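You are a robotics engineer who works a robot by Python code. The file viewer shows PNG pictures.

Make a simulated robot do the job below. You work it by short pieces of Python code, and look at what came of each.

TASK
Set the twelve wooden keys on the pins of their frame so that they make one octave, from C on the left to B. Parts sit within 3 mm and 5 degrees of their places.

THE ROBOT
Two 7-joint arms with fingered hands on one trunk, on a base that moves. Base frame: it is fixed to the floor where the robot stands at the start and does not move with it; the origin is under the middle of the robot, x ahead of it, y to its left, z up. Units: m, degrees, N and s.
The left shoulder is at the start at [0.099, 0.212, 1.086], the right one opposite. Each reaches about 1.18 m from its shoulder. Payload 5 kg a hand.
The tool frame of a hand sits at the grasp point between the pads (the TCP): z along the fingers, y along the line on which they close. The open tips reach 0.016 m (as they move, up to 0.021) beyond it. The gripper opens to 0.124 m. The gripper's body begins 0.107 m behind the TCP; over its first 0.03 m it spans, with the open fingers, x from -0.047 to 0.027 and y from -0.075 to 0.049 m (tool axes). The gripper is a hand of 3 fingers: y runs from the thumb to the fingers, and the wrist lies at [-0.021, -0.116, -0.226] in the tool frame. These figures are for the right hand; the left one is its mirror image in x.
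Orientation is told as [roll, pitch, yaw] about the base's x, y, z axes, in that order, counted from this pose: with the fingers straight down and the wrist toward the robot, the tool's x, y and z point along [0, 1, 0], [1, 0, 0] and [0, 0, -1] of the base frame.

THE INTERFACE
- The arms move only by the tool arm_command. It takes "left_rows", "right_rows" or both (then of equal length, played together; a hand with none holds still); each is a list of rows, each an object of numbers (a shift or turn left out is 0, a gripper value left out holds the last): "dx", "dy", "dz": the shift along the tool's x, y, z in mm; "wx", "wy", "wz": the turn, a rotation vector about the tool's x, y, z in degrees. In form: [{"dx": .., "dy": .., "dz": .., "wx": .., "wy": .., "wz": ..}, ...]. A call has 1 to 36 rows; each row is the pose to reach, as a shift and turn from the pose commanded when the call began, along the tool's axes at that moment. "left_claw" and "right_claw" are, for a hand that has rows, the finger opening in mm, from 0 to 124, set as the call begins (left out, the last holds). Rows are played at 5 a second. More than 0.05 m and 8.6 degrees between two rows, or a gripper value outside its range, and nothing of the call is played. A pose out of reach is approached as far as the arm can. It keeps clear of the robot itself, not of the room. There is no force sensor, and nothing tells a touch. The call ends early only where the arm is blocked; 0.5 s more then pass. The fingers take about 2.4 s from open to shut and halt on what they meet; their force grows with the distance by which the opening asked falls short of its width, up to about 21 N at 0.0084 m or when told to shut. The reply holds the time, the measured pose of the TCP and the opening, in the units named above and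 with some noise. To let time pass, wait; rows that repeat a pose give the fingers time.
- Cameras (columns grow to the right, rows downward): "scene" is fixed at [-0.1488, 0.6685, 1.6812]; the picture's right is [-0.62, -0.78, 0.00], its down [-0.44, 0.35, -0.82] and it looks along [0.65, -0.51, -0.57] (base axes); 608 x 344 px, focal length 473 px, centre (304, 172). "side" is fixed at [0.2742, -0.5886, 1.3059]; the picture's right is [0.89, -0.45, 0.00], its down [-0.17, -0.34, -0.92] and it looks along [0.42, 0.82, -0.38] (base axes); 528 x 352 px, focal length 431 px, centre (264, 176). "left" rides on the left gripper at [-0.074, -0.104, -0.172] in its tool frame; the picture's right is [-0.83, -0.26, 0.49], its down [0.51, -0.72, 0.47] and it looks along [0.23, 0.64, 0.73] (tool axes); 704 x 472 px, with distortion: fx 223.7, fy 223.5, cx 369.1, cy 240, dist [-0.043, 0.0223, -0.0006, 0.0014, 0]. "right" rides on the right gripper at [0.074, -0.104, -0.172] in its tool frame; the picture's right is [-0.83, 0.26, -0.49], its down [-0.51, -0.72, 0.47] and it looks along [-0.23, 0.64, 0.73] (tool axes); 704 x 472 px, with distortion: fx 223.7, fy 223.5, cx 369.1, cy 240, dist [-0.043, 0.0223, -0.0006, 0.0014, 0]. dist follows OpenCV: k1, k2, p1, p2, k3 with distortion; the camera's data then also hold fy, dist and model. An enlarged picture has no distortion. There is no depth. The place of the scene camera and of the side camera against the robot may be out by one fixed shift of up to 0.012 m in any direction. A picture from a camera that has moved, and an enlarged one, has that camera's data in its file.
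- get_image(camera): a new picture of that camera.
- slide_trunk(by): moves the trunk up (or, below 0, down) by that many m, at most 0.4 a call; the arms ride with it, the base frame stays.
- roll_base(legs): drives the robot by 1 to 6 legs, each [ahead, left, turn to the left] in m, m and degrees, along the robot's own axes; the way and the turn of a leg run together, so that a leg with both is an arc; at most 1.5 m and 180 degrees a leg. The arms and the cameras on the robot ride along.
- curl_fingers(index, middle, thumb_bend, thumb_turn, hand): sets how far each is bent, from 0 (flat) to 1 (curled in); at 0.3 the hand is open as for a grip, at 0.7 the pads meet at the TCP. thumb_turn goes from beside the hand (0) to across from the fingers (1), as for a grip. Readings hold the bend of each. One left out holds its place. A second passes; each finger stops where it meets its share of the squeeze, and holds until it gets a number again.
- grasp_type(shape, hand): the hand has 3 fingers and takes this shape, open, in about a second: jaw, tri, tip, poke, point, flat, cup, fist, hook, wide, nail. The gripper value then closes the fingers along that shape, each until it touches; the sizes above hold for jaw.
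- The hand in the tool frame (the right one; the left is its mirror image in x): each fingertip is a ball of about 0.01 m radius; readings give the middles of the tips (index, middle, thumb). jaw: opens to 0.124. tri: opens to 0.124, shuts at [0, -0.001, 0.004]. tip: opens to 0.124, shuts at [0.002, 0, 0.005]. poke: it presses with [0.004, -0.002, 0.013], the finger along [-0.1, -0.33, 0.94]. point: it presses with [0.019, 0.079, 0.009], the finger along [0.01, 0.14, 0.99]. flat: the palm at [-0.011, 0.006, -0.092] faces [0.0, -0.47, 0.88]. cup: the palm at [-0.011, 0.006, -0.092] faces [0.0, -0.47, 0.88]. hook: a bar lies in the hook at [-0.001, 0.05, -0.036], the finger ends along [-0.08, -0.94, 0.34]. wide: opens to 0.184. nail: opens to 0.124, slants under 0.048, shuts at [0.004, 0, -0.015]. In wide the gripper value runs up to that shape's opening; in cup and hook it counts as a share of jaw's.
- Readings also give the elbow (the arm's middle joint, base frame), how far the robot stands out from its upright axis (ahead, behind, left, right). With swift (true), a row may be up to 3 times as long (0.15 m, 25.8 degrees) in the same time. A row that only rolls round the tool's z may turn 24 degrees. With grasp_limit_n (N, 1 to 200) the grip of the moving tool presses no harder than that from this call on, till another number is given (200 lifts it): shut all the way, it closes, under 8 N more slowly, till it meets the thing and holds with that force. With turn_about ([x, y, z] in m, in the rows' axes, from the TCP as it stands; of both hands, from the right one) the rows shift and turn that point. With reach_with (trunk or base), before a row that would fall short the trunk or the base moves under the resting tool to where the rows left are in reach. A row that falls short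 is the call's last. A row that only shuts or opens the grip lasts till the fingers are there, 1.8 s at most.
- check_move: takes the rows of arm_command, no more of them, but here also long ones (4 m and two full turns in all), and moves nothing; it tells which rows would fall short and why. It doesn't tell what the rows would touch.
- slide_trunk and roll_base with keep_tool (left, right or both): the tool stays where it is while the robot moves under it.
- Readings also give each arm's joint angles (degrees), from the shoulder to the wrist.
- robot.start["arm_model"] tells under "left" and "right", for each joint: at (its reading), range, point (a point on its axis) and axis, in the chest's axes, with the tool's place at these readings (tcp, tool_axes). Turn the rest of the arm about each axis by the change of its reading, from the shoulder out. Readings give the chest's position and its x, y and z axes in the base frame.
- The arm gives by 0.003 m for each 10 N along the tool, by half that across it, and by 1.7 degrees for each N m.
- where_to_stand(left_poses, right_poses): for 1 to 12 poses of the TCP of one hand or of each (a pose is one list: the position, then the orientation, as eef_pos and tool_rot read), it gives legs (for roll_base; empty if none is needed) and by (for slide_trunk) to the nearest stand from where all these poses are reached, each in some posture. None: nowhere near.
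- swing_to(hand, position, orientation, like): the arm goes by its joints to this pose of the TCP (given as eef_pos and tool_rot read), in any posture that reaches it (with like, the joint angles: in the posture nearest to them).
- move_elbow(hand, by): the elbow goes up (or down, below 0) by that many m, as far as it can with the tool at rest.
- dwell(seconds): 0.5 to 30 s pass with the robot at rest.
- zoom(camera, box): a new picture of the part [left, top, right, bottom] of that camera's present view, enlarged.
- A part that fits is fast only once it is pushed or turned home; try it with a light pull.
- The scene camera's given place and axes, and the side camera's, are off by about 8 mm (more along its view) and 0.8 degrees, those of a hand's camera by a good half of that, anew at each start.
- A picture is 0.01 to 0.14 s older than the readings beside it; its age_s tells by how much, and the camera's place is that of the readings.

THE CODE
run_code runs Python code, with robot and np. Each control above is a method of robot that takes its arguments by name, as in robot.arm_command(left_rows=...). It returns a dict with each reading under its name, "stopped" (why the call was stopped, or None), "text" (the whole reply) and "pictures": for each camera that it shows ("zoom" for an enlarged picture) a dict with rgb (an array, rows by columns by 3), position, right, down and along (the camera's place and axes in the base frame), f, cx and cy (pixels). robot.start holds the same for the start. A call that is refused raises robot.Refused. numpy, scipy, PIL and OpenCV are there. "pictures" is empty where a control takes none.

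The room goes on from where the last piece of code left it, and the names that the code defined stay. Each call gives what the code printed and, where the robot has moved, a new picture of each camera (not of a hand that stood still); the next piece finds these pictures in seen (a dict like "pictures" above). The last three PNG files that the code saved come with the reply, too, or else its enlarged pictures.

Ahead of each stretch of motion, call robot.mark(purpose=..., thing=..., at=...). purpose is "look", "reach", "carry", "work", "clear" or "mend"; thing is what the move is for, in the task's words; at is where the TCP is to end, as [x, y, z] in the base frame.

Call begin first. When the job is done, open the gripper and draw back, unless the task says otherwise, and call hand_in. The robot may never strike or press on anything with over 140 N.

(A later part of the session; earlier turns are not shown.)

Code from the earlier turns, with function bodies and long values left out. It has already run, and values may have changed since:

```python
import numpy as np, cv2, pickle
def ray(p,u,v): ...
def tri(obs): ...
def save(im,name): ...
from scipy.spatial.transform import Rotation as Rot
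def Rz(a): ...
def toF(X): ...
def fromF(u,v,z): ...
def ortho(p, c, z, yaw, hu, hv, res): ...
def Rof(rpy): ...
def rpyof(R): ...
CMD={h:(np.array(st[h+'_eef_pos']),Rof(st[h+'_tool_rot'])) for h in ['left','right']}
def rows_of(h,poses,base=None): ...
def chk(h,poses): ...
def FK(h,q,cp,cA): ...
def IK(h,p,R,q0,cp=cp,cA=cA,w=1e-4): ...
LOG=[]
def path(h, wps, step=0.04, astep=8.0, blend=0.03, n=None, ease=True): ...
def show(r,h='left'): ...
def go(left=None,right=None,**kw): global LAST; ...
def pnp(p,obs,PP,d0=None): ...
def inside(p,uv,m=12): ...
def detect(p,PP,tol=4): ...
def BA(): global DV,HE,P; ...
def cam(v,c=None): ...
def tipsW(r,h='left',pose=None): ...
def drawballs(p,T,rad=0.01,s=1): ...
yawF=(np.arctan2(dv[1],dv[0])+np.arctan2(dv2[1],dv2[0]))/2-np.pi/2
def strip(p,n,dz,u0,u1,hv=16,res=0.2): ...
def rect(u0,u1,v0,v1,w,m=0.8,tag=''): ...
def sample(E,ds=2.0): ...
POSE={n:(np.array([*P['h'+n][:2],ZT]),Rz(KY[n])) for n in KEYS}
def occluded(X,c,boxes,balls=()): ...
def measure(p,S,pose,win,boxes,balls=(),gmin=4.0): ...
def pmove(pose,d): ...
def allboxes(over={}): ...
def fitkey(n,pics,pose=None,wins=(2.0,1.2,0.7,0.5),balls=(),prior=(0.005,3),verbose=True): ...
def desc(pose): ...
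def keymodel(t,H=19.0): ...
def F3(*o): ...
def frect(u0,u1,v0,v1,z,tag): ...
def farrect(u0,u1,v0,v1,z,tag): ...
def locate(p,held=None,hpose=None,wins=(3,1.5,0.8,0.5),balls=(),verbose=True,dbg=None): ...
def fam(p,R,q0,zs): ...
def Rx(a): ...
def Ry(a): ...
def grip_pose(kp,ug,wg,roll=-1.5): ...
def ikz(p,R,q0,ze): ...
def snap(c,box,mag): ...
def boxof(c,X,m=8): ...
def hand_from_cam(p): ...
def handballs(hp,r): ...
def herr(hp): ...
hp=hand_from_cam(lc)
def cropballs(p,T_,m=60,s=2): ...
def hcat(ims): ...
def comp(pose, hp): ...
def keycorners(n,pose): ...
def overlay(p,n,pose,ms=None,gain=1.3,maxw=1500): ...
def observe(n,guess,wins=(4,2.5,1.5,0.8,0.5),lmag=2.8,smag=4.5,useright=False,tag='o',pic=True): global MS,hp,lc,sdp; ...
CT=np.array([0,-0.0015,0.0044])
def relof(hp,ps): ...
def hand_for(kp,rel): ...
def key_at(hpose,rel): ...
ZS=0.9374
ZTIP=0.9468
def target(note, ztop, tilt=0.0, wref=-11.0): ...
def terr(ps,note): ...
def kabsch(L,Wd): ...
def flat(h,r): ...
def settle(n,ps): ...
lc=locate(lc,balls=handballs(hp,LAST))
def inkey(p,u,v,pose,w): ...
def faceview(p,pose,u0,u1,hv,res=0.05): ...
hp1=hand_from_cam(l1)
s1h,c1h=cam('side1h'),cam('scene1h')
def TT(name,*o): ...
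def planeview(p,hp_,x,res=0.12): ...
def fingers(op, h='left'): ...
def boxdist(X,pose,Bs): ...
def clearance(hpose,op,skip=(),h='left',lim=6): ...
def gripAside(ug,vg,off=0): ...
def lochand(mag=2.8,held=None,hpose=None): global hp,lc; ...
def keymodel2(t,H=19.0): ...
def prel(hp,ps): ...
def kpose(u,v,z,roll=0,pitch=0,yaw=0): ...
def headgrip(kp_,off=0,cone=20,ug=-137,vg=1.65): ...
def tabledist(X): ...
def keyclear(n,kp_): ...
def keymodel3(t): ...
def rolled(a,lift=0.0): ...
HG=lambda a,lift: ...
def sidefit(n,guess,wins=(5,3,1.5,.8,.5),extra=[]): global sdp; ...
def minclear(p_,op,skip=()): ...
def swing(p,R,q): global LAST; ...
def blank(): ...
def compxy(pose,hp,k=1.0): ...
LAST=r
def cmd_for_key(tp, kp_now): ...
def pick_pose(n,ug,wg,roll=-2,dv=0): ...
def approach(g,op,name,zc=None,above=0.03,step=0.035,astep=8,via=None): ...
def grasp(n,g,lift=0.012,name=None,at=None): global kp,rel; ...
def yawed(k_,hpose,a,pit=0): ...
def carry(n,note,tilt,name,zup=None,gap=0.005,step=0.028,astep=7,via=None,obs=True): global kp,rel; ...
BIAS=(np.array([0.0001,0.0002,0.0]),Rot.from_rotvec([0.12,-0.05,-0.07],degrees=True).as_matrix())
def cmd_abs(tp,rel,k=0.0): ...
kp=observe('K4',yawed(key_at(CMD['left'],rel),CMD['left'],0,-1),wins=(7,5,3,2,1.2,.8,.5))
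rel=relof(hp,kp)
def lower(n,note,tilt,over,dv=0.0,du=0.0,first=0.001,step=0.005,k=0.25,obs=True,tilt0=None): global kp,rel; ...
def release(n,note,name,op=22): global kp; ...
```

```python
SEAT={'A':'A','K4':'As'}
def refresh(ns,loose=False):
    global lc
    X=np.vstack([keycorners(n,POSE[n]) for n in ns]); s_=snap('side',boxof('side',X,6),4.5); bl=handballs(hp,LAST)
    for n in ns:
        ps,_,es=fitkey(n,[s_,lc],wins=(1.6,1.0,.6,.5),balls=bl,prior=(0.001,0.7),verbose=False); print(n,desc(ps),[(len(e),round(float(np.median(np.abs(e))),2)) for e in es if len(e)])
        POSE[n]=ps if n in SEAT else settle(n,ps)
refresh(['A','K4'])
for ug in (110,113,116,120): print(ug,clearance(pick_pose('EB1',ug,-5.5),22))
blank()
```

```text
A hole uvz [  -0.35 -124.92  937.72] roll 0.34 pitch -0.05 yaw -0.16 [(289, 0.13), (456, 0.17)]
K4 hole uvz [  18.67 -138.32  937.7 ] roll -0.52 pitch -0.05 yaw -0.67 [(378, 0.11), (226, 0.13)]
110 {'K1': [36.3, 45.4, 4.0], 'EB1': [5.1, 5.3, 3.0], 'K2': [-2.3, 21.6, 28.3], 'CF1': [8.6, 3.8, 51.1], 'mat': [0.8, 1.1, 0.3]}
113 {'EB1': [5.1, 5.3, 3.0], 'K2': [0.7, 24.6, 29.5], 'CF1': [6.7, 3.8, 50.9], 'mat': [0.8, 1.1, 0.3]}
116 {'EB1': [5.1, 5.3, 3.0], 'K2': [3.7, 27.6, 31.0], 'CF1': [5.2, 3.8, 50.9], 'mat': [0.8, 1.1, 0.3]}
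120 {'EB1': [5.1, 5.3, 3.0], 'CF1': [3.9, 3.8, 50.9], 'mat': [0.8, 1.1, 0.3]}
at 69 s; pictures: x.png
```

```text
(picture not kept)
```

```python
def pick_pose(n,ug,wg,roll=-2.3,dv=0,yaw=-2.2):
    k_=POSE[n]; R=k_[1]@Rz(np.radians(yaw))@Rx(roll)@np.diag([1.,-1,-1]); return k_[0]+k_[1]@np.array([ug,dv,wg])/1000-R@CT,R
G_=pick_pose('EB1',116,-5.5,dv=0.5); print(clearance(G_,22))
approach(G_,22,'wooden key B')
```

```text
{'EB1': [4.2, 5.4, 3.5], 'K2': [2.8, 26.6, 31.8], 'CF1': [6.5, 3.9, 51.4], 'mat': [0.9, 1.2, 0.1]}
12 rows; clear [('A', 10.2), ('K4', 19.3), ('A', 19.8)] ('K2', 9.4)
t 72.1 stop None | pos [0.8146, 0.3126, 0.9385] rot [0.1, -2.4, -95.4] w 0.0229
  err mm [-0.6  0.3 -0.3] deg [-0.11 -0.09  0.17] elbow [0.4181, 0.5464, 1.1627] q [109.9, 48.3, -80.3, 67.9, 121.9, -81.5, -79.3]
  tips [[-8.7, 20.0, 4.5], [14.9, 21.1, 6.0], [-0.4, -21.7, 4.8]] chest [0.0594, -0.0001, 1.2231] base [0.0037, 0.0035, 0.2]
locate n 3784 tips 7 med 0.23 moved mm [-1.32  0.34 -0.06] deg [ 0.15 -0.01  0.02]
hand-cmd mm [-1.16  0.45 -0.11] deg [-0.1  -0.02  0.09]
at 72 s; pictures: scene, left, side, x.png
```

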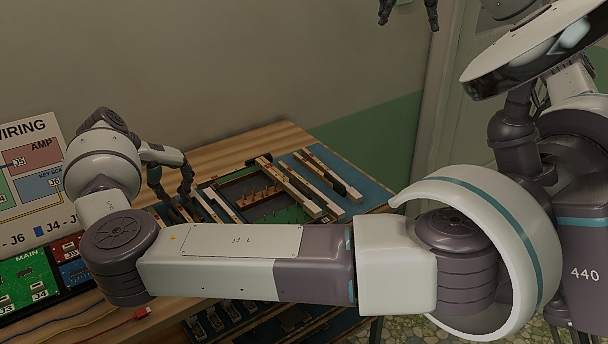

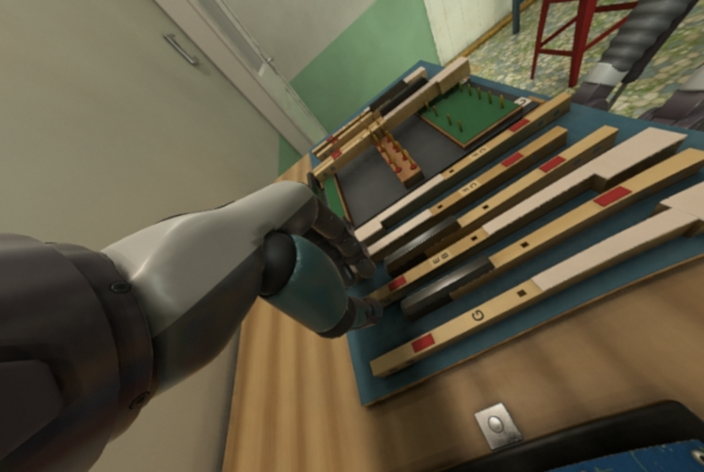

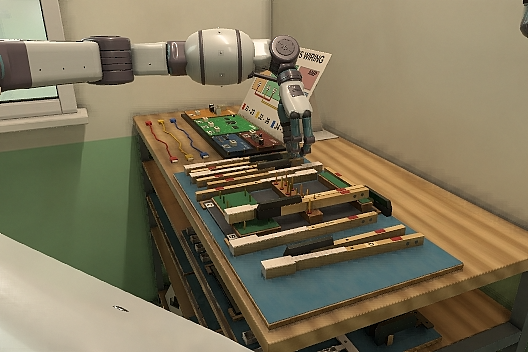

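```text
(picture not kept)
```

```python
def blend_comp(g,k=0.5):
    p,R=g[0]-BIAS[0],BIAS[1].T@g[1]; p2,R2=comp(g,hp)
    return p+(p2-p)*k,Rot.from_rotvec(k*Rot.from_matrix(R2@R.T).as_rotvec()).as_matrix()@R
def grasp(n,g,pic=False):
    global kp,rel
    gc=blend_comp(g); go(left=path('left',[gc],step=0.014)); go(left=[gc],left_claw=0)
    kp=observe(n,POSE[n],pic=pic); rel=relof(hp,kp)
    if not pic: blank()
grasp('EB1',G_)
```

```text
t 73.3 stop None | pos [0.8152, 0.3123, 0.9134] rot [0.4, -2.9, -95.4] w 0.0229
  err mm [-0.5  0.3  4.5] deg [-0.63 -0.38  0.19] elbow [0.418, 0.5471, 1.152] q [108.1, 48.0, -80.7, 67.1, 122.2, -79.8, -81.3]
  tips [[-8.7, 20.0, 4.5], [16.2, 19.8, 4.3], [-0.4, -21.7, 4.8]] chest [0.0584, -0.0012, 1.222] base [0.0037, 0.0035, 0.2]
t 74.4 stop None | pos [0.8158, 0.312, 0.9137] rot [0.5, -2.8, -95.4] w 0.0074
  err mm [0.1 0.  4.8] deg [-0.54 -0.49  0.2 ] elbow [0.418, 0.5471, 1.152] q [108.1, 48.0, -80.8, 67.1, 122.1, -79.7, -81.3]
  tips [[-8.3, 12.1, 6.0], [15.0, 12.5, 3.8], [0.3, -15.8, 4.0]] chest [0.0587, -0.001, 1.2219] base [0.0037, 0.0035, 0.2]
locate n 2567 tips 3 med 0.34 moved mm [-0.6   2.01  0.58] deg [ 0.1   0.04 -0.01]
hand-cmd mm [-1.11  1.21  4.06] deg [-0.59 -0.39  0.12]
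EB1 n/med px [(354, 0.38), (150, 0.1)]
  KEY hole uvz [  0.32 138.88 909.97] roll -0.27 pitch 0.01 yaw 0.53
  in hand [-114.98    3.47    2.33] [2.6  0.29 2.67]
  tips in key [[106.2, -13.7, -2.5], [129.4, -15.1, -0.1], [116.1, 13.8, -1.7]]
at 75 s; pictures: scene, left, side, x.png
```

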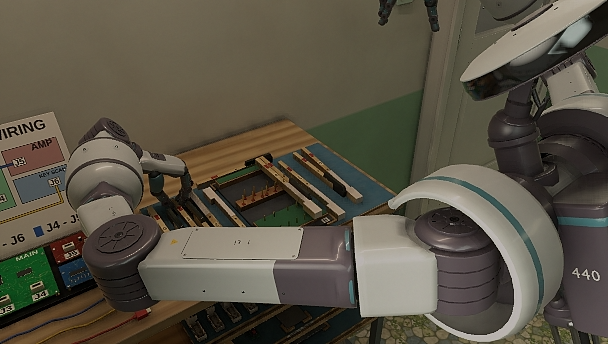

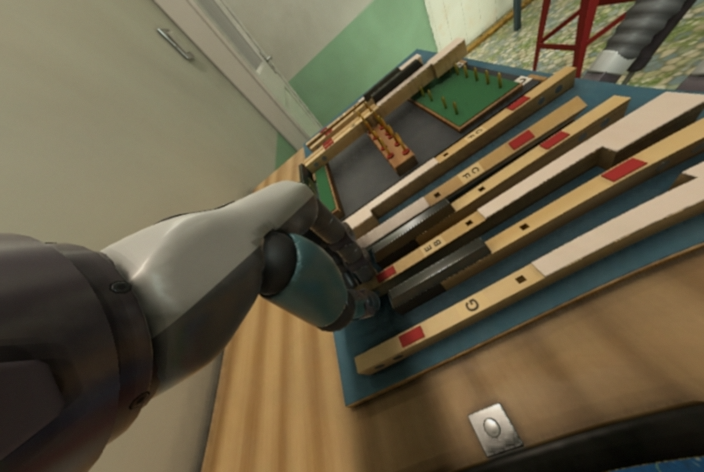

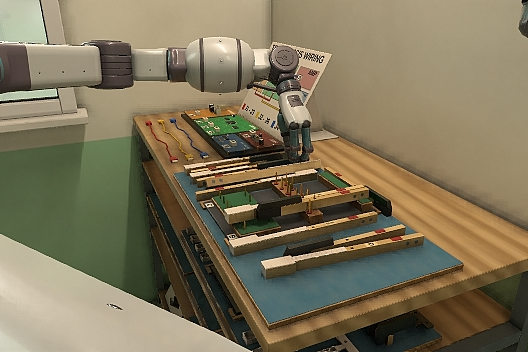

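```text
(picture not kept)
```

```python
T_=tipsW(LAST,pose=hp)
a=snap('side',boxof('side',T_,22),6); b=snap('scene',boxof('scene',T_,18),6); c=snap('left',[320,240,420,340],6); d=snap('right',boxof('right',T_,20),6)
up=lambda p,g:cv2.resize(np.clip(p['rgb']*g,0,255).astype(np.uint8),None,fx=1.6,fy=1.6,interpolation=cv2.INTER_CUBIC)
save(hcat([up(a,1.5),up(b,2.2)]),'z1.png'); save(hcat([up(c,1.8),up(d,1.5)]),'z2.png'); print(clearance(hp,9,lim=15)); print(LOG[-2][0]['text'])
```

```text
{'K1': [29.5, 42.8, 10.9], 'EB1': [-3.0, -2.0, -2.2], 'K2': [2.8, 26.5, 26.6], 'CF1': [13.2, 11.1, 45.7], 'mat': [4.6, 5.0, 4.1]}
time_s: 73.3
left_eef_pos: [0.8152, 0.3123, 0.9134]
left_tool_rot: [0.4, -2.9, -95.4]
left_gripper_width: 0.0229
left_shape: jaw
left_bend: [0.63, 0.64, 0.63, 1.0]
left_fingertips: [[-0.0087, 0.02, 0.0045], [0.0162, 0.0198, 0.0043], [-0.0004, -0.0217, 0.0048]]
left_joint angles: [108.1, 48.0, -80.7, 67.1, 122.2, -79.8, -81.3]
left_elbow: [0.418, 0.5471, 1.152]
right_eef_pos: [0.6588, -0.3602, 1.2913]
right_tool_rot: [0.0, 0.0, 25.1]
right_gripper_width: 0.1237
right_shape: jaw
right_bend: [0.3, 0.3, 0.3, 0.97]
right_fingertips: [[0.0089, 0.0702, 0.0037], [-0.0163, 0.0721, 0.0054], [0.0003, -0.0718, 0.0025]]
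right_joint angles: [108.2, 61.0, -34.1, 105.8, -93.7, 100.6, -165.4]
right_elbow: [0.3268, -0.6201, 1.1959]
left joints allow a turn about the tool's z of: [100.0, -230.0]
trunk travel left (down, up): [-0.405, 0.158]
robot x, y, heading: [0.0037, 0.0035, 0.2]
stands out: [0.898, 0.269, 0.625, 0.715]
chest position: [0.0584, -0.0012, 1.222]
chest axes: [[0.8737, 0.0002, -0.4864], [-0.0001, 1.0, 0.0003], [0.4864, -0.0002, 0.8737]]
at 75 s; pictures: z1.png
```

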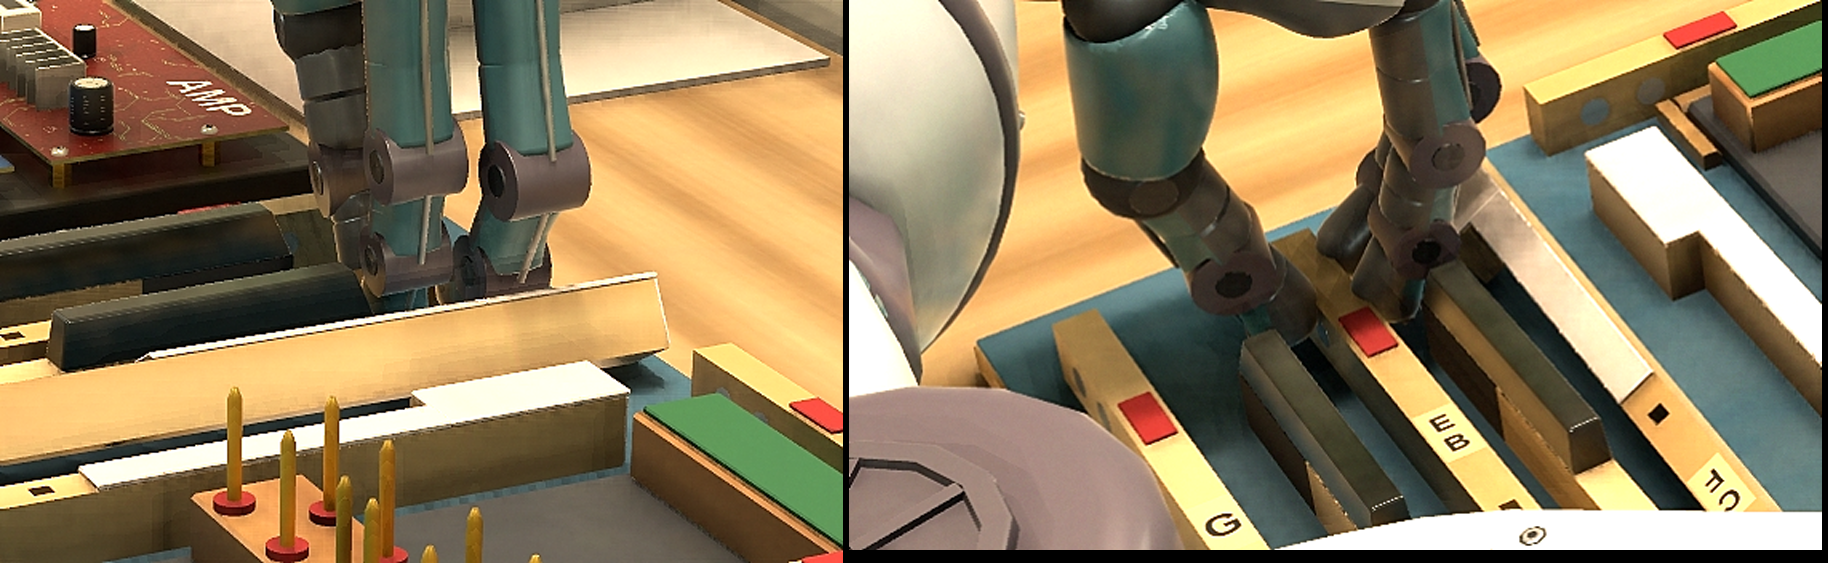

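```python
s_=snap('side',[180,150,330,205],6); s2_=snap('scene',[165,170,275,275],6)
k0=POSE['CF1']; best=None
for ang in (10,15,20,25,30,35):
    e_=k0[0]+k0[1]@[-0.13,-0.0162,-0.019]; R=k0[1]@Rx(ang); gu=(e_-R@[-0.13,-0.0162,-0.019]+[0,0,-0.01*np.sin(np.radians(ang))*0.5],R@Ry(0))
    ps,ms,es=fitkey('CF1',[s_,s2_,lc],pose=gu,wins=(5,3,2,1,.6),balls=handballs(hp,LAST),verbose=False); sc_=sum((np.abs(e)<0.6).sum() for e in es); print(ang,sc_,desc(ps))
    if best is None or sc_>best[0]: best=(sc_,ps,ms)
save(overlay(s_,'CF1',best[1],best[2][0]),'z1.png'); save(np.clip(lc['rgb'][100:650,0:800]*1.7,0,255).astype(np.uint8),'z2.png'); save(up(d,1.5)[:800,:1000],'z3.png')
```

```text
10 191 hole uvz [  5.74  90.63 912.36] roll 20.12 pitch 1.07 yaw 179.82
15 196 hole uvz [  5.76  90.75 912.47] roll 19.79 pitch 1.02 yaw 179.76
20 199 hole uvz [  5.74  90.72 912.44] roll 19.92 pitch 1.03 yaw 179.78
25 196 hole uvz [  5.76  90.75 912.47] roll 19.82 pitch 1.01 yaw 179.76
30 471 hole uvz [  6.32  94.31 916.15] roll 23.07 pitch 0.09 yaw 179.12
35 620 hole uvz [  5.99  93.81 915.54] roll 29.62 pitch 0.03 yaw 179.24
at 75 s; pictures: z1.png, z2.png, z3.png
```

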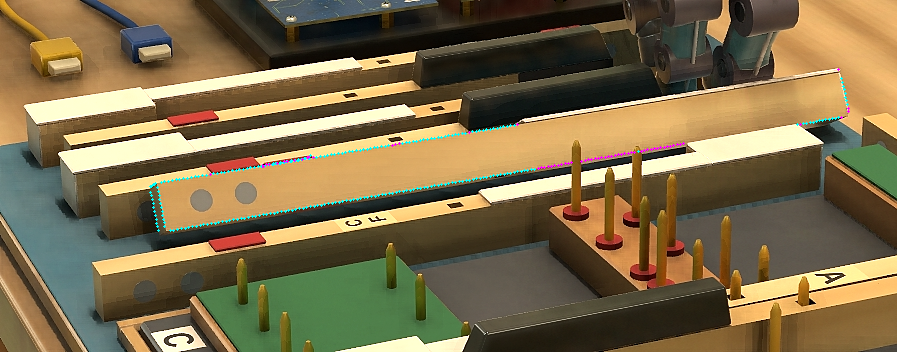

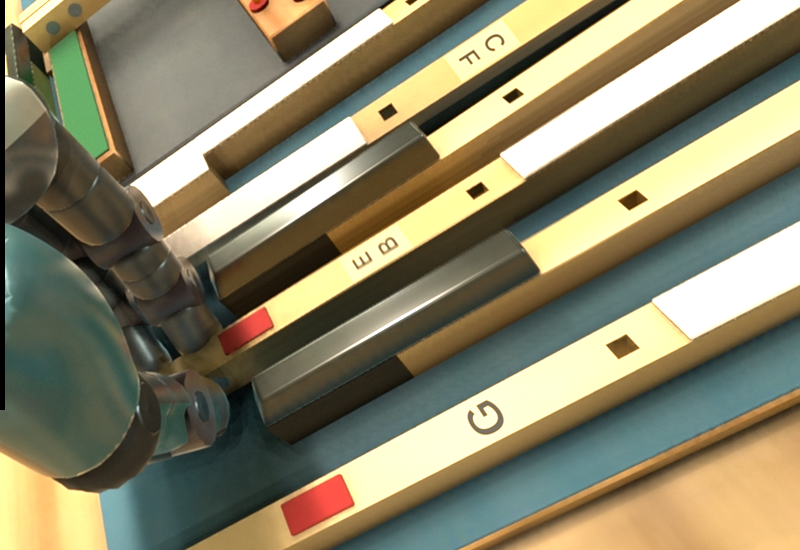

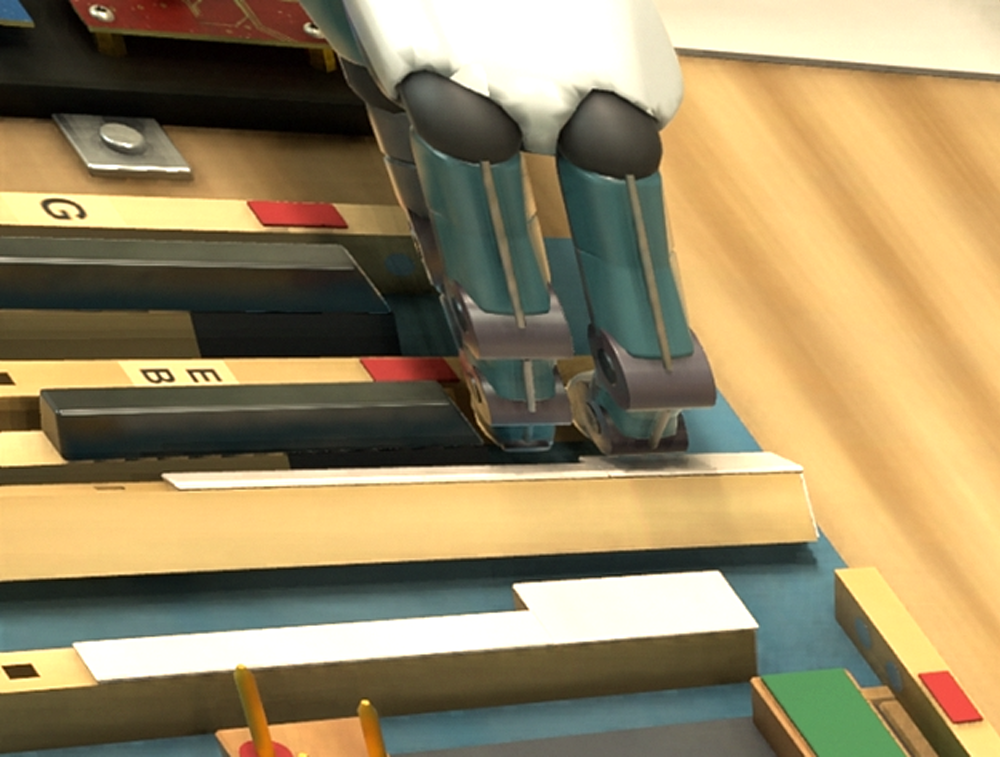

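```python
dd=locate(snap('right',[20,20,260,200],4),held='CF1',hpose=best[1],wins=(3,1.5,.8,.5),balls=handballs(hp,LAST))
for k in ['position','right','down','along']: d[k]=dd[k]
def TH(name,hpose,*o):
    X,e=tri(o); print(name,((X-hpose[0])@hpose[1]*1000).round(1),e)
f_=1/1.6
TH('mid DIP',hp,(a,470*f_,268*f_),(d,594*f_,413*f_)); TH('mid PIP',hp,(a,492*f_,177*f_),(d,603*f_,358*f_))
TH('idx DIP',hp,(a,372*f_,262*f_),(d,474*f_,400*f_),(b,(1429-849)*f_,253*f_)); TH('idx PIP',hp,(a,376*f_,164*f_),(d,456*f_,309*f_),(b,(1448-849)*f_,157*f_))
TH('thumb IP',hp,(a,318*f_,178*f_),(b,(1237-849)*f_,286*f_),(lc,203,508))
def onx(p,u,v,hpose,x):
    o,dr=ray(p,u,v); o=(o-hpose[0])@hpose[1]; dr=dr@hpose[1]; return ((o+dr*(x/1000-o[0])/dr[0])*1000).round(1)
for x in(5,7,9): print(x,onx(a,470*f_,268*f_,hp,x),onx(a,492*f_,177*f_,hp,x),'| open28',onx(s1h,304,328,hp1,x),onx(s1h,333,234,hp1,x))
ps=best[1]
for w in range(3): ps,ms,es=fitkey('CF1',[s_,s2_,lc,dd],pose=ps,wins=(3,2,1,.6),balls=handballs(hp,LAST)); print(desc(ps))
CF1t=ps; print(np.array([toF(x) for x in keycorners('CF1',ps)]).round(1)[[0,1,2,3,4,5,6,7,16,17,18,19,20,21,22,23]])
blank()
```

```text
locate n 2939 tips 16 med 0.16 moved mm [0.38 0.25 0.7 ] deg [ 0.    0.05 -0.05]
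mid DIP [ 7.2 27.4 -5.4] [0.2, 0.2]
mid PIP [  5.5  44.5 -35.6] [0.0, 0.0]
idx DIP [-19.6  23.1  -8.4] [1.2, 1.7, 0.7]
idx PIP [-22.6  32.4 -39.9] [0.4, 0.5, 0.5]
thumb IP [-12.3 -28.1 -17.7] [0.5, 0.7, 0.6]
5 [ 5.  32.5 -7.2] [  5.   45.6 -36. ] | open28 [ 5.  40.5 -6.1] [  5.   55.6 -39.2]
7 [ 7.  28.4 -5.7] [  7.   41.6 -34.6] | open28 [ 7.  37.1 -5.1] [  7.   52.3 -38.4]
9 [ 9.  24.3 -4.2] [  9.   37.5 -33.3] | open28 [ 9.  33.7 -4.2] [  9.   49.  -37.6]
CF1 n/med px [(340, 0.25), (81, 0.13), (343, 0.24), (554, 0.32)]
hole uvz [  5.96  93.74 915.48] roll 29.79 pitch 0.02 yaw 179.21
CF1 n/med px [(340, 0.25), (81, 0.13), (343, 0.24), (554, 0.32)]
hole uvz [  5.96  93.74 915.48] roll 29.79 pitch 0.02 yaw 179.21
CF1 n/med px [(339, 0.25), (81, 0.13), (343, 0.24), (554, 0.32)]
hole uvz [  5.96  93.74 915.47] roll 29.79 pitch 0.02 yaw 179.21
[[ 113.9   88.2  895.9]
 [ 114.    97.7  912.4]
 [ 113.8   77.4  902.1]
 [ 113.9   86.9  918.6]
 [-136.1   91.6  895.8]
 [-135.9  101.1  912.3]
 [-136.2   80.9  902. ]
 [-136.1   90.3  918.5]
 [ 164.    96.1  891. ]
 [ 164.2  106.5  909.1]
 [ 163.7   76.8  902.1]
 [ 163.9   87.1  920.1]
 [ 114.    96.8  891. ]
 [ 114.2  107.2  909. ]
 [ 113.8   77.5  902.1]
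 [ 113.9   87.8  920.1]]
at 75 s; pictures: x.png
```

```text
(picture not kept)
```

```python
def fingers(op,h='left'):
    o=op/2; out=[]
    for k,(x,s,y0,z,rad,L,a0,a1,L2) in enumerate([(-8.6,1,8.8,5.1,10,18.3,33,17,31),(15.5,1,9.0,4.8,10,17.8,53,25,35),(-1.2,-1,10.3,3.9,10.6,26,32,18,32)]):
        ang=np.radians(a0+(28-op)*0.25); an2=np.radians(a1+(28-op)*0.2)
        b=np.array([x,s*(o+y0),z]); a=np.array([0,-s*np.sin(ang),np.cos(ang)]); n=np.array([0,s*np.cos(ang),np.sin(ang)])
        for t in np.linspace(0,L,5): out.append((b-a*t,rad if t<L*0.3 else rad-0.5,k))
        for dx in(-4,0,4):
            for t in(-3,2,7.5): out.append((b+n*9.7+a*t+[dx,0,0],1.2,k))
        a2=np.array([0,-s*np.sin(an2),np.cos(an2)])
        for t in (0.25,0.5,0.75,1): out.append((b-a*L-a2*t*L2,9.5 if t<0.8 else 11,k))
        for dx in(-4,4): out.append((b-a*L+[dx,0,0],rad-0.7,k))
    C=np.array([c for c,_,_ in out]); return C/1000,np.array([r for _,r,_ in out])/1000,np.array([k for _,_,k in out])
print(clearance((G_[0]+[0,0,0.0043],G_[1]),22),clearance(G_,22))
robot.mark(purpose='mend',thing='wooden key B',at=G_[0].round(4).tolist())
r=go(left=[CMD['left']],left_claw=23)
lochand(held='CF1',hpose=POSE['CF1'])
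s_=snap('side',[180,150,330,205],5)
for n in ['CF1','EB1','K2','CF2']:
    ps,ms,es=fitkey(n,[s_,lc],wins=(4,2.5,1.5,.8,.5),balls=handballs(hp,LAST)); print('  ',desc(ps))
save(np.clip(s_['rgb']*1.3,0,255).astype(np.uint8),'z1.png')
```

```text
{'EB1': [4.2, 5.4, 3.5], 'K2': [2.6, 25.5, 31.8], 'CF1': [8.0, 0.8, 51.4], 'mat': [5.2, 4.8, 4.5]} {'EB1': [4.2, 5.4, 3.5], 'K2': [2.6, 24.5, 31.8], 'CF1': [5.2, -2.2, 51.4], 'mat': [0.9, 0.5, 0.2]}
t 76.0 stop None | pos [0.8142, 0.3136, 0.9136] rot [0.6, -3.1, -95.2] w 0.0255
  err mm [-1.5  1.6  4.7] deg [-0.84 -0.56  0.4 ] elbow [0.418, 0.5471, 1.152] q [108.0, 48.1, -80.7, 67.0, 122.3, -79.7, -81.4]
  tips [[-8.0, 20.6, 5.3], [15.5, 22.9, 4.2], [-0.4, -22.0, 2.2]] chest [0.0582, 0.0009, 1.2225] base [0.0037, 0.0035, 0.2]
locate n 2655 tips 3 med 0.26 moved mm [-0.52 -0.04  0.02] deg [ 0.16 -0.04  0.03]
hand-cmd mm [-0.91  1.26  4.84] deg [-0.73 -0.51  0.19]
CF1 n/med px [(388, 0.12), (146, 0.31)]
   hole uvz [  5.34  85.17 910.02] roll -0.15 pitch -0.02 yaw 177.34
EB1 n/med px [(157, 0.11), (381, 0.18)]
   hole uvz [  0.62 138.85 909.96] roll -0.24 pitch 0.04 yaw 0.83
K2 n/med px [(290, 0.16), (216, 0.2)]
   hole uvz [-28.31 114.04 909.93] roll 0.61 pitch 0.01 yaw -178.88
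CF2 n/med px [(491, 0.09), (319, 0.14)]
   hole uvz [-31.71  41.66 909.93] roll 0.12 pitch 0.05 yaw 179.87
at 76 s; pictures: scene, left, side, z1.png
```

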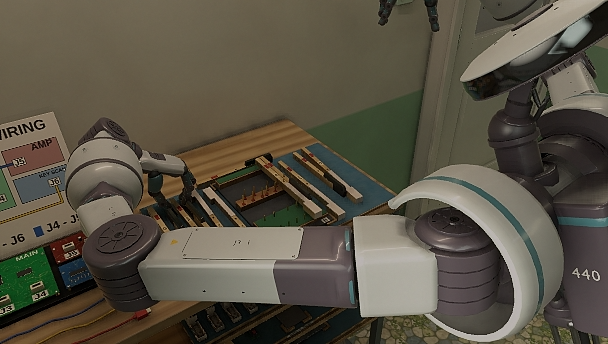

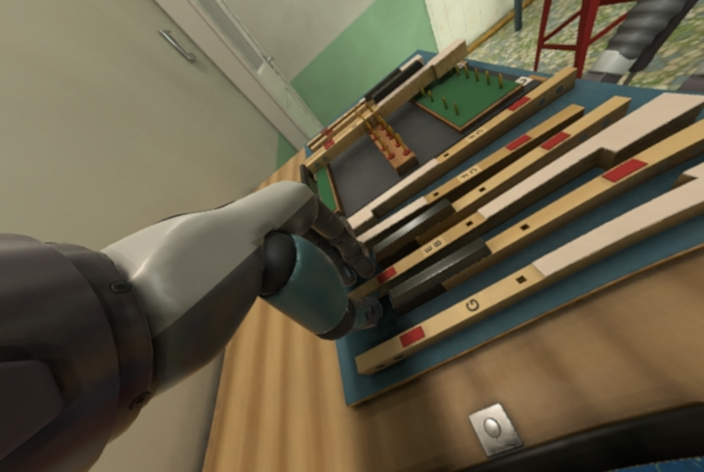

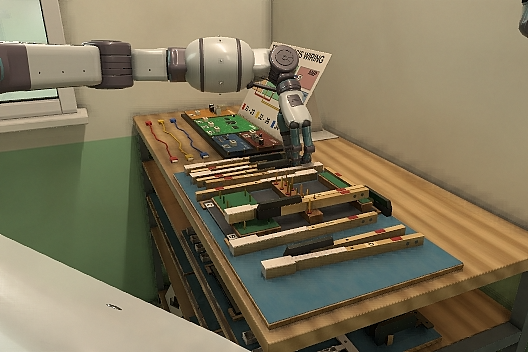

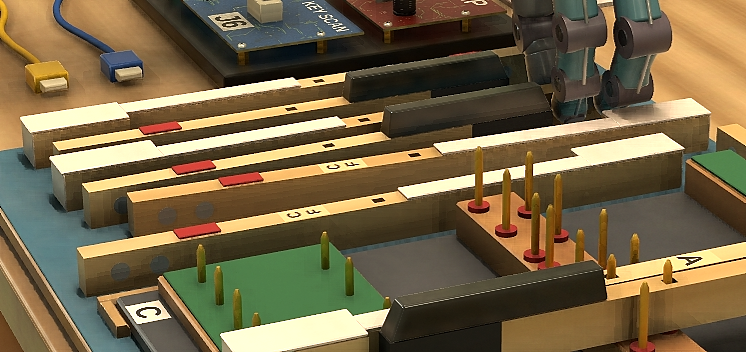

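```python
for n in ['CF1','EB1','K2','CF2']:
    ps,ms,es=fitkey(n,[s_,lc],wins=(4,2.5,1.5,.8,.5),balls=handballs(hp,LAST),verbose=False); POSE[n]=settle(n,ps)
_f=fingers
def fingers(op,h='left'):
    C,rad,k=_f(op); rad=rad.copy(); n1=len(k)//3
    rad[n1+4]=10.6; rad[2*n1-2:2*n1]=10.2; return C,rad,k
G_=pick_pose('EB1',116,-5.5,dv=1.2); print(clearance(G_,18))
c0=CMD['left']; top=(G_[0]-BIAS[0]+[0,0,0.010],BIAS[1].T@G_[1])
go(left=[(c0[0]+[0,0,0.006],c0[1]),(c0[0]+[0,0.001,0.010],c0[1]),top])
r=go(left=[top],left_claw=18)
lochand(); print(clearance((hp[0]-[0,0,0.010],hp[1]),LAST['left_gripper_width']*1000)); print(((tipsW(LAST,pose=hp)-POSE['EB1'][0])@POSE['EB1'][1]*1000).round(1)); blank()
```

```text
{'G': [62.3, -10512.5, 14.8], 'K1': [32.1, -10533.5, 11.1], 'EB1': [1.5, -10572.5, 2.2], 'K2': [3.3, -10562.0, 32.8], 'CF1': [9.0, -10587.3, 52.7], 'CF2': [45.6, -10549.5, 91.5], 'K3': [64.6, -10541.8, 100.9], 'EB2': [282.0, -10305.7, 335.6], 'K4': [226.5, -10358.4, 283.1], 'K5': [345.7, -10241.4, 399.8], 'D': [378.0, -10207.0, 432.8], 'A': [212.0, -10373.4, 268.3], 'frame': [84.1, -10512.1, 127.6], 'mat': [0.8, -10575.5, 0.2], 'pins': [135.2, -10435.3, 184.8]}
t 77.1 stop None | pos [0.8163, 0.315, 0.9183] rot [0.0, -2.5, -94.5] w 0.0237
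  err mm [ 0.4 -0.1 -0.5] deg [-0.08 -0.03  0.13] elbow [0.4158, 0.5413, 1.1528] q [108.5, 48.1, -80.6, 67.2, 121.7, -80.1, -79.9]
  tips [[-8.0, 20.6, 5.3], [16.1, 20.9, 4.9], [-0.4, -22.0, 2.2]] chest [0.0598, 0.0017, 1.222] base [0.0037, 0.0035, 0.2]
t 78.0 stop None | pos [0.8164, 0.315, 0.9185] rot [0.0, -2.5, -94.5] w 0.0183
  err mm [ 0.5 -0.1 -0.3] deg [-0.08 -0.03  0.13] elbow [0.4158, 0.5413, 1.1528] q [108.5, 48.2, -80.6, 67.2, 121.7, -80.1, -79.9]
  tips [[-8.2, 17.3, 4.6], [16.2, 18.1, 5.1], [0.1, -20.4, 3.9]] chest [0.0599, 0.0015, 1.222] base [0.0037, 0.0035, 0.2]
locate n 3130 tips 4 med 0.28 moved mm [ 0.72 -0.58  1.39] deg [0.06 0.   0.01]
hand-cmd mm [-0.36 -0.22 -0.15] deg [0.02 0.11 0.04]
{'G': [63.0, -10511.9, 14.9], 'K1': [32.6, -10533.2, 10.6], 'EB1': [2.2, -10572.0, 1.9], 'K2': [2.9, -10562.3, 32.3], 'CF1': [8.6, -10587.9, 52.4], 'CF2': [45.1, -10550.0, 91.2], 'K3': [64.4, -10542.1, 100.8], 'EB2': [281.5, -10306.2, 335.3], 'K4': [226.0, -10359.0, 282.8], 'K5': [345.3, -10241.9, 399.5], 'D': [377.5, -10207.6, 432.4], 'A': [211.5, -10373.9, 268.0], 'frame': [83.6, -10512.7, 127.3], 'mat': [0.7, -10575.6, 0.0], 'pins': [134.7, -10435.9, 184.2]}
[[106.7 -17.7   5. ]
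 [131.  -19.4   4.4]
 [116.3  19.6   4. ]]
at 78 s; pictures: scene, left, side, x.png
```

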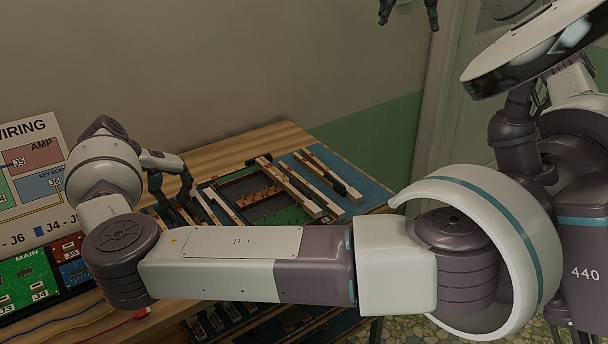

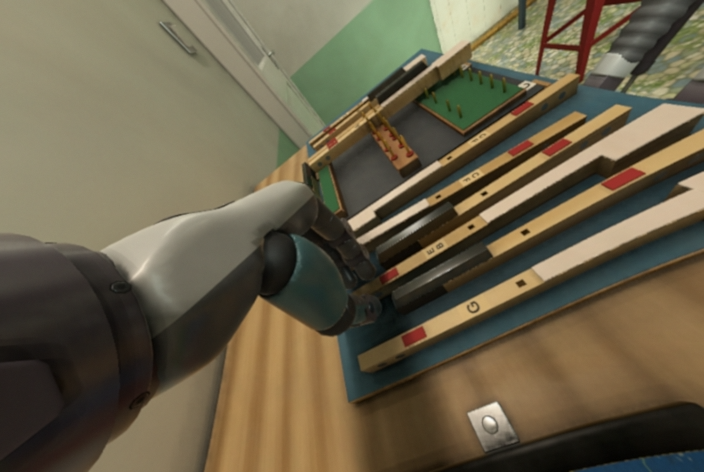

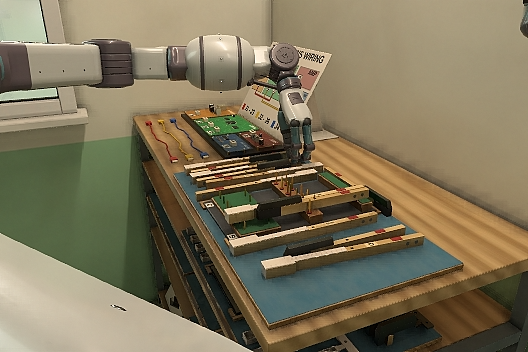

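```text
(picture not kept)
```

```python
def fingers(op,h='left'):
    C,rad,k=_f(op); rad=rad.copy(); n1=len(k)//3
    rad[n1+4]=0.0106; rad[2*n1-2:2*n1]=0.0102; return C,rad,k
G_=pick_pose('EB1',116,-5.3,dv=1.0); cl=clearance(G_,18.3); print(cl)
if min(min(v) for v in cl.values())>-0.1:
    robot.mark(purpose='reach',thing='wooden key B',at=G_[0].round(4).tolist()); grasp('EB1',G_)
```

```text
{'EB1': [1.9, 3.0, 2.2], 'K2': [3.2, 23.9, 32.8], 'CF1': [8.8, 1.8, 52.6], 'mat': [1.0, 0.6, 0.4]}
t 78.6 stop None | pos [0.8157, 0.3154, 0.9102] rot [-0.1, -2.5, -94.5] w 0.0161
  err mm [-0.4  0.3  1.1] deg [-0.12  0.15  0.18] elbow [0.4194, 0.5428, 1.1505] q [107.8, 48.0, -80.4, 67.0, 121.5, -79.8, -80.3]
  tips [[-7.5, 18.7, 4.1], [16.2, 18.1, 5.1], [0.1, -20.4, 3.9]] chest [0.0599, 0.0016, 1.222] base [0.0037, 0.0035, 0.2]
t 79.9 stop None | pos [0.8167, 0.3152, 0.9088] rot [-0.1, -2.5, -94.5] w 0.0085
  err mm [ 0.6  0.1 -0.3] deg [-0.12  0.15  0.18] elbow [0.4194, 0.5428, 1.1505] q [107.7, 48.0, -80.4, 66.9, 121.5, -79.7, -80.4]
  tips [[-9.3, 13.3, 5.2], [15.2, 12.7, 4.1], [-0.9, -14.0, 3.6]] chest [0.0599, 0.0015, 1.222] base [0.0037, 0.0035, 0.2]
locate n 2545 tips 2 med 0.23 moved mm [-1.29  0.71  0.45] deg [ 0.16  0.15 -0.07]
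hand-cmd mm [-0.72 -0.12 -0.16] deg [-0.04  0.25  0.13]
EB1 n/med px [(352, 0.19), (155, 0.11)]
  KEY hole uvz [  0.41 138.92 910.04] roll 0.67 pitch 0.06 yaw 0.81
  in hand [-115.52    3.65   -0.51] [ 3.08 -0.23  2.03]
  tips in key [[105.8, -13.7, -5.4], [130.3, -13.9, -4.4], [115.2, 13.3, -5.3]]
at 80 s; pictures: scene, left, side, x.png
```

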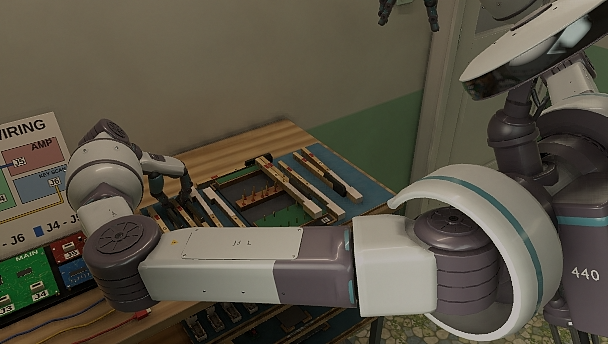

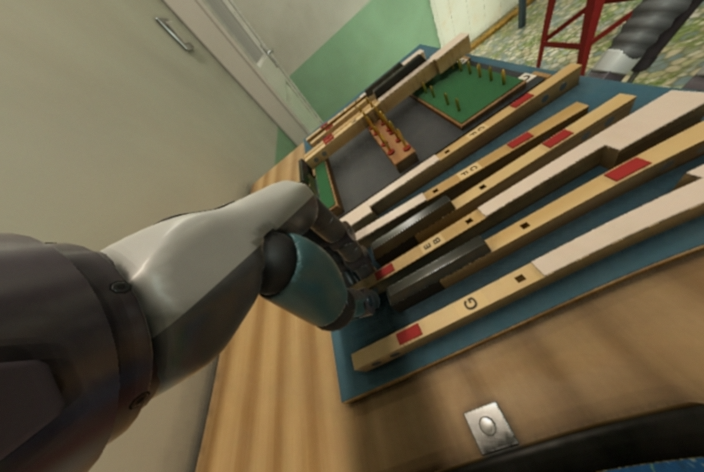

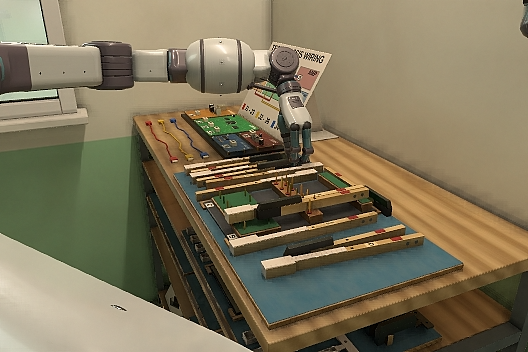

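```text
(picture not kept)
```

```python
robot.mark(purpose='carry',thing='wooden key B',at=hand_for(target('B',ZS+0.01,4),rel)[0].round(4).tolist())
c0=CMD['left']; r=go(left=path('left',[(c0[0]+[0,0,0.015],c0[1])],n=3))
kp=observe('EB1',yawed(key_at(CMD['left'],rel),CMD['left'],0.3,-1),wins=(8,5,3,1.5,.8,.5),pic=False); rel=relof(hp,kp); blank()
```

```text
t 80.8 stop None | pos [0.8156, 0.3152, 0.9249] rot [0.1, -2.5, -94.5] w 0.0077
  err mm [-0.5  0.1  0.8] deg [-0.14 -0.05  0.19] elbow [0.4186, 0.5422, 1.1545] q [108.5, 48.2, -79.8, 67.3, 121.3, -80.6, -79.5]
  tips [[-9.3, 13.3, 5.2], [14.7, 12.6, 5.0], [-0.9, -14.0, 3.6]] chest [0.0599, 0.0015, 1.222] base [0.0037, 0.0035, 0.2]
locate n 2805 tips 4 med 0.27 moved mm [-0.6   1.33  0.25] deg [ 0.13 -0.05  0.02]
hand-cmd mm [-0.27  0.04  0.58] deg [-0.05  0.08  0.08]
EB1 n/med px [(456, 0.16), (333, 0.09)]
  KEY hole uvz [  0.78 140.36 923.18] roll 1.46 pitch -1.22 yaw 0.31
  in hand [-115.61    2.38    1.68] [ 3.88 -1.32  1.53]
  tips in key [[105.9, -14.1, -5.0], [129.9, -14.1, -5.4], [115.0, 13.0, -5.5]]
at 81 s; pictures: scene, left, side, x.png
```

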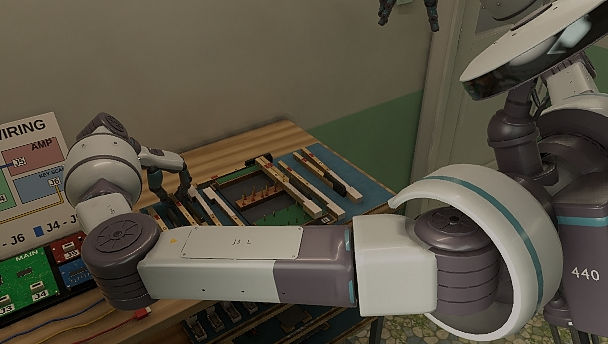

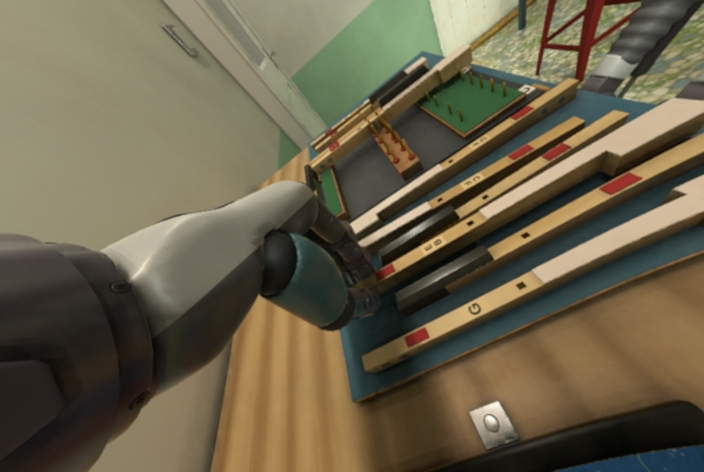

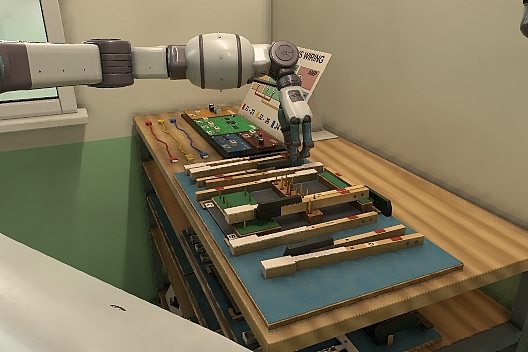

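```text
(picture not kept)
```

```python
def carry(n,note,tilt,name,gap=0.013,step=0.032,astep=7,via=None,up=0.010,pic=True):
    global kp,rel
    hov=cmd_abs(target(note,ZTIP+0.019+gap,tilt),rel); c0=CMD['left']
    Rm=c0[1]@Rot.from_rotvec(0.15*Rot.from_matrix(c0[1].T@hov[1]).as_rotvec()).as_matrix()
    zt=hov[0][2]+up
    wps=via or [(np.array([*c0[0][:2],zt-0.005]),Rm)]
    pl=path('left',wps+[(np.array([*hov[0][:2],zt]),hov[1]),hov],step=step,astep=astep,blend=0.03)
    kc=[keyclear(n,key_at(p_,rel)) for p_ in pl]; print(len(pl),kc)
    if min(x[1] for x in kc[2:])<2.5: print('NOT MOVED'); return
    robot.mark(purpose='carry',thing=name,at=hand_for(target(note,ZS+0.01,tilt),rel)[0].round(4).tolist())
    for i in range(0,len(pl),36): go(left=pl[i:i+36])
    kp=observe(n,key_at(CMD['left'],rel),wins=(6,4,2.5,1.5,.8,.5),pic=pic); terr(kp,note); rel=relof(hp,kp)
carry('EB1','B',3.8,'wooden key B')
```

```text
14 [('K1', 6.1), ('K2', 18.5), ('K2', 38.8), ('K2', 45.9), ('K2', 53.5), ('pins', 46.1), ('pins', 25.0), ('pins', 23.7), ('pins', 23.8), ('pins', 22.9), ('A', 21.2), ('K4', 12.3), ('K4', 11.0), ('K4', 4.5)]
t 84.2 stop None | pos [0.7957, 0.0232, 0.986] rot [2.6, -4.0, -95.1] w 0.0081
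  err mm [-1.3  0.1  0.5] deg [-0.08 -0.04 -0.05] elbow [0.4903, 0.4521, 1.1783] q [114.7, 34.3, -83.0, 81.8, 116.0, -65.3, -54.5]
  tips [[-9.3, 13.3, 5.2], [15.4, 12.8, 4.4], [-0.9, -14.0, 3.6]] chest [0.0604, -0.001, 1.2183] base [0.0037, 0.0035, 0.2]
locate n 2061 tips 13 med 0.19 moved mm [0.08 0.48 0.93] deg [0.08 0.03 0.14]
hand-cmd mm [-0.88  0.32  0.29] deg [ 0.02 -0.1   0.02]
EB1 n/med px [(468, 0.13), (463, 0.12)]
  KEY hole uvz [  -1.47 -153.51  976.33] roll -0.50 pitch -5.16 yaw 1.05
  in hand [-115.43    4.15    4.46] [ 3.52 -2.68  2.38]
  tips in key [[105.5, -13.9, -4.8], [130.2, -14.4, -5.2], [115.1, 13.1, -5.3]]
  hole bottom-pin [ 0.26 -2.21 10.58] hole top-pin [-1.45 -2.07 29.51] front slot-pin [ 0.73 -4.63 19.57] over seat 38.93
at 84 s; pictures: scene, left, side, o_l.png, o_s.png
```

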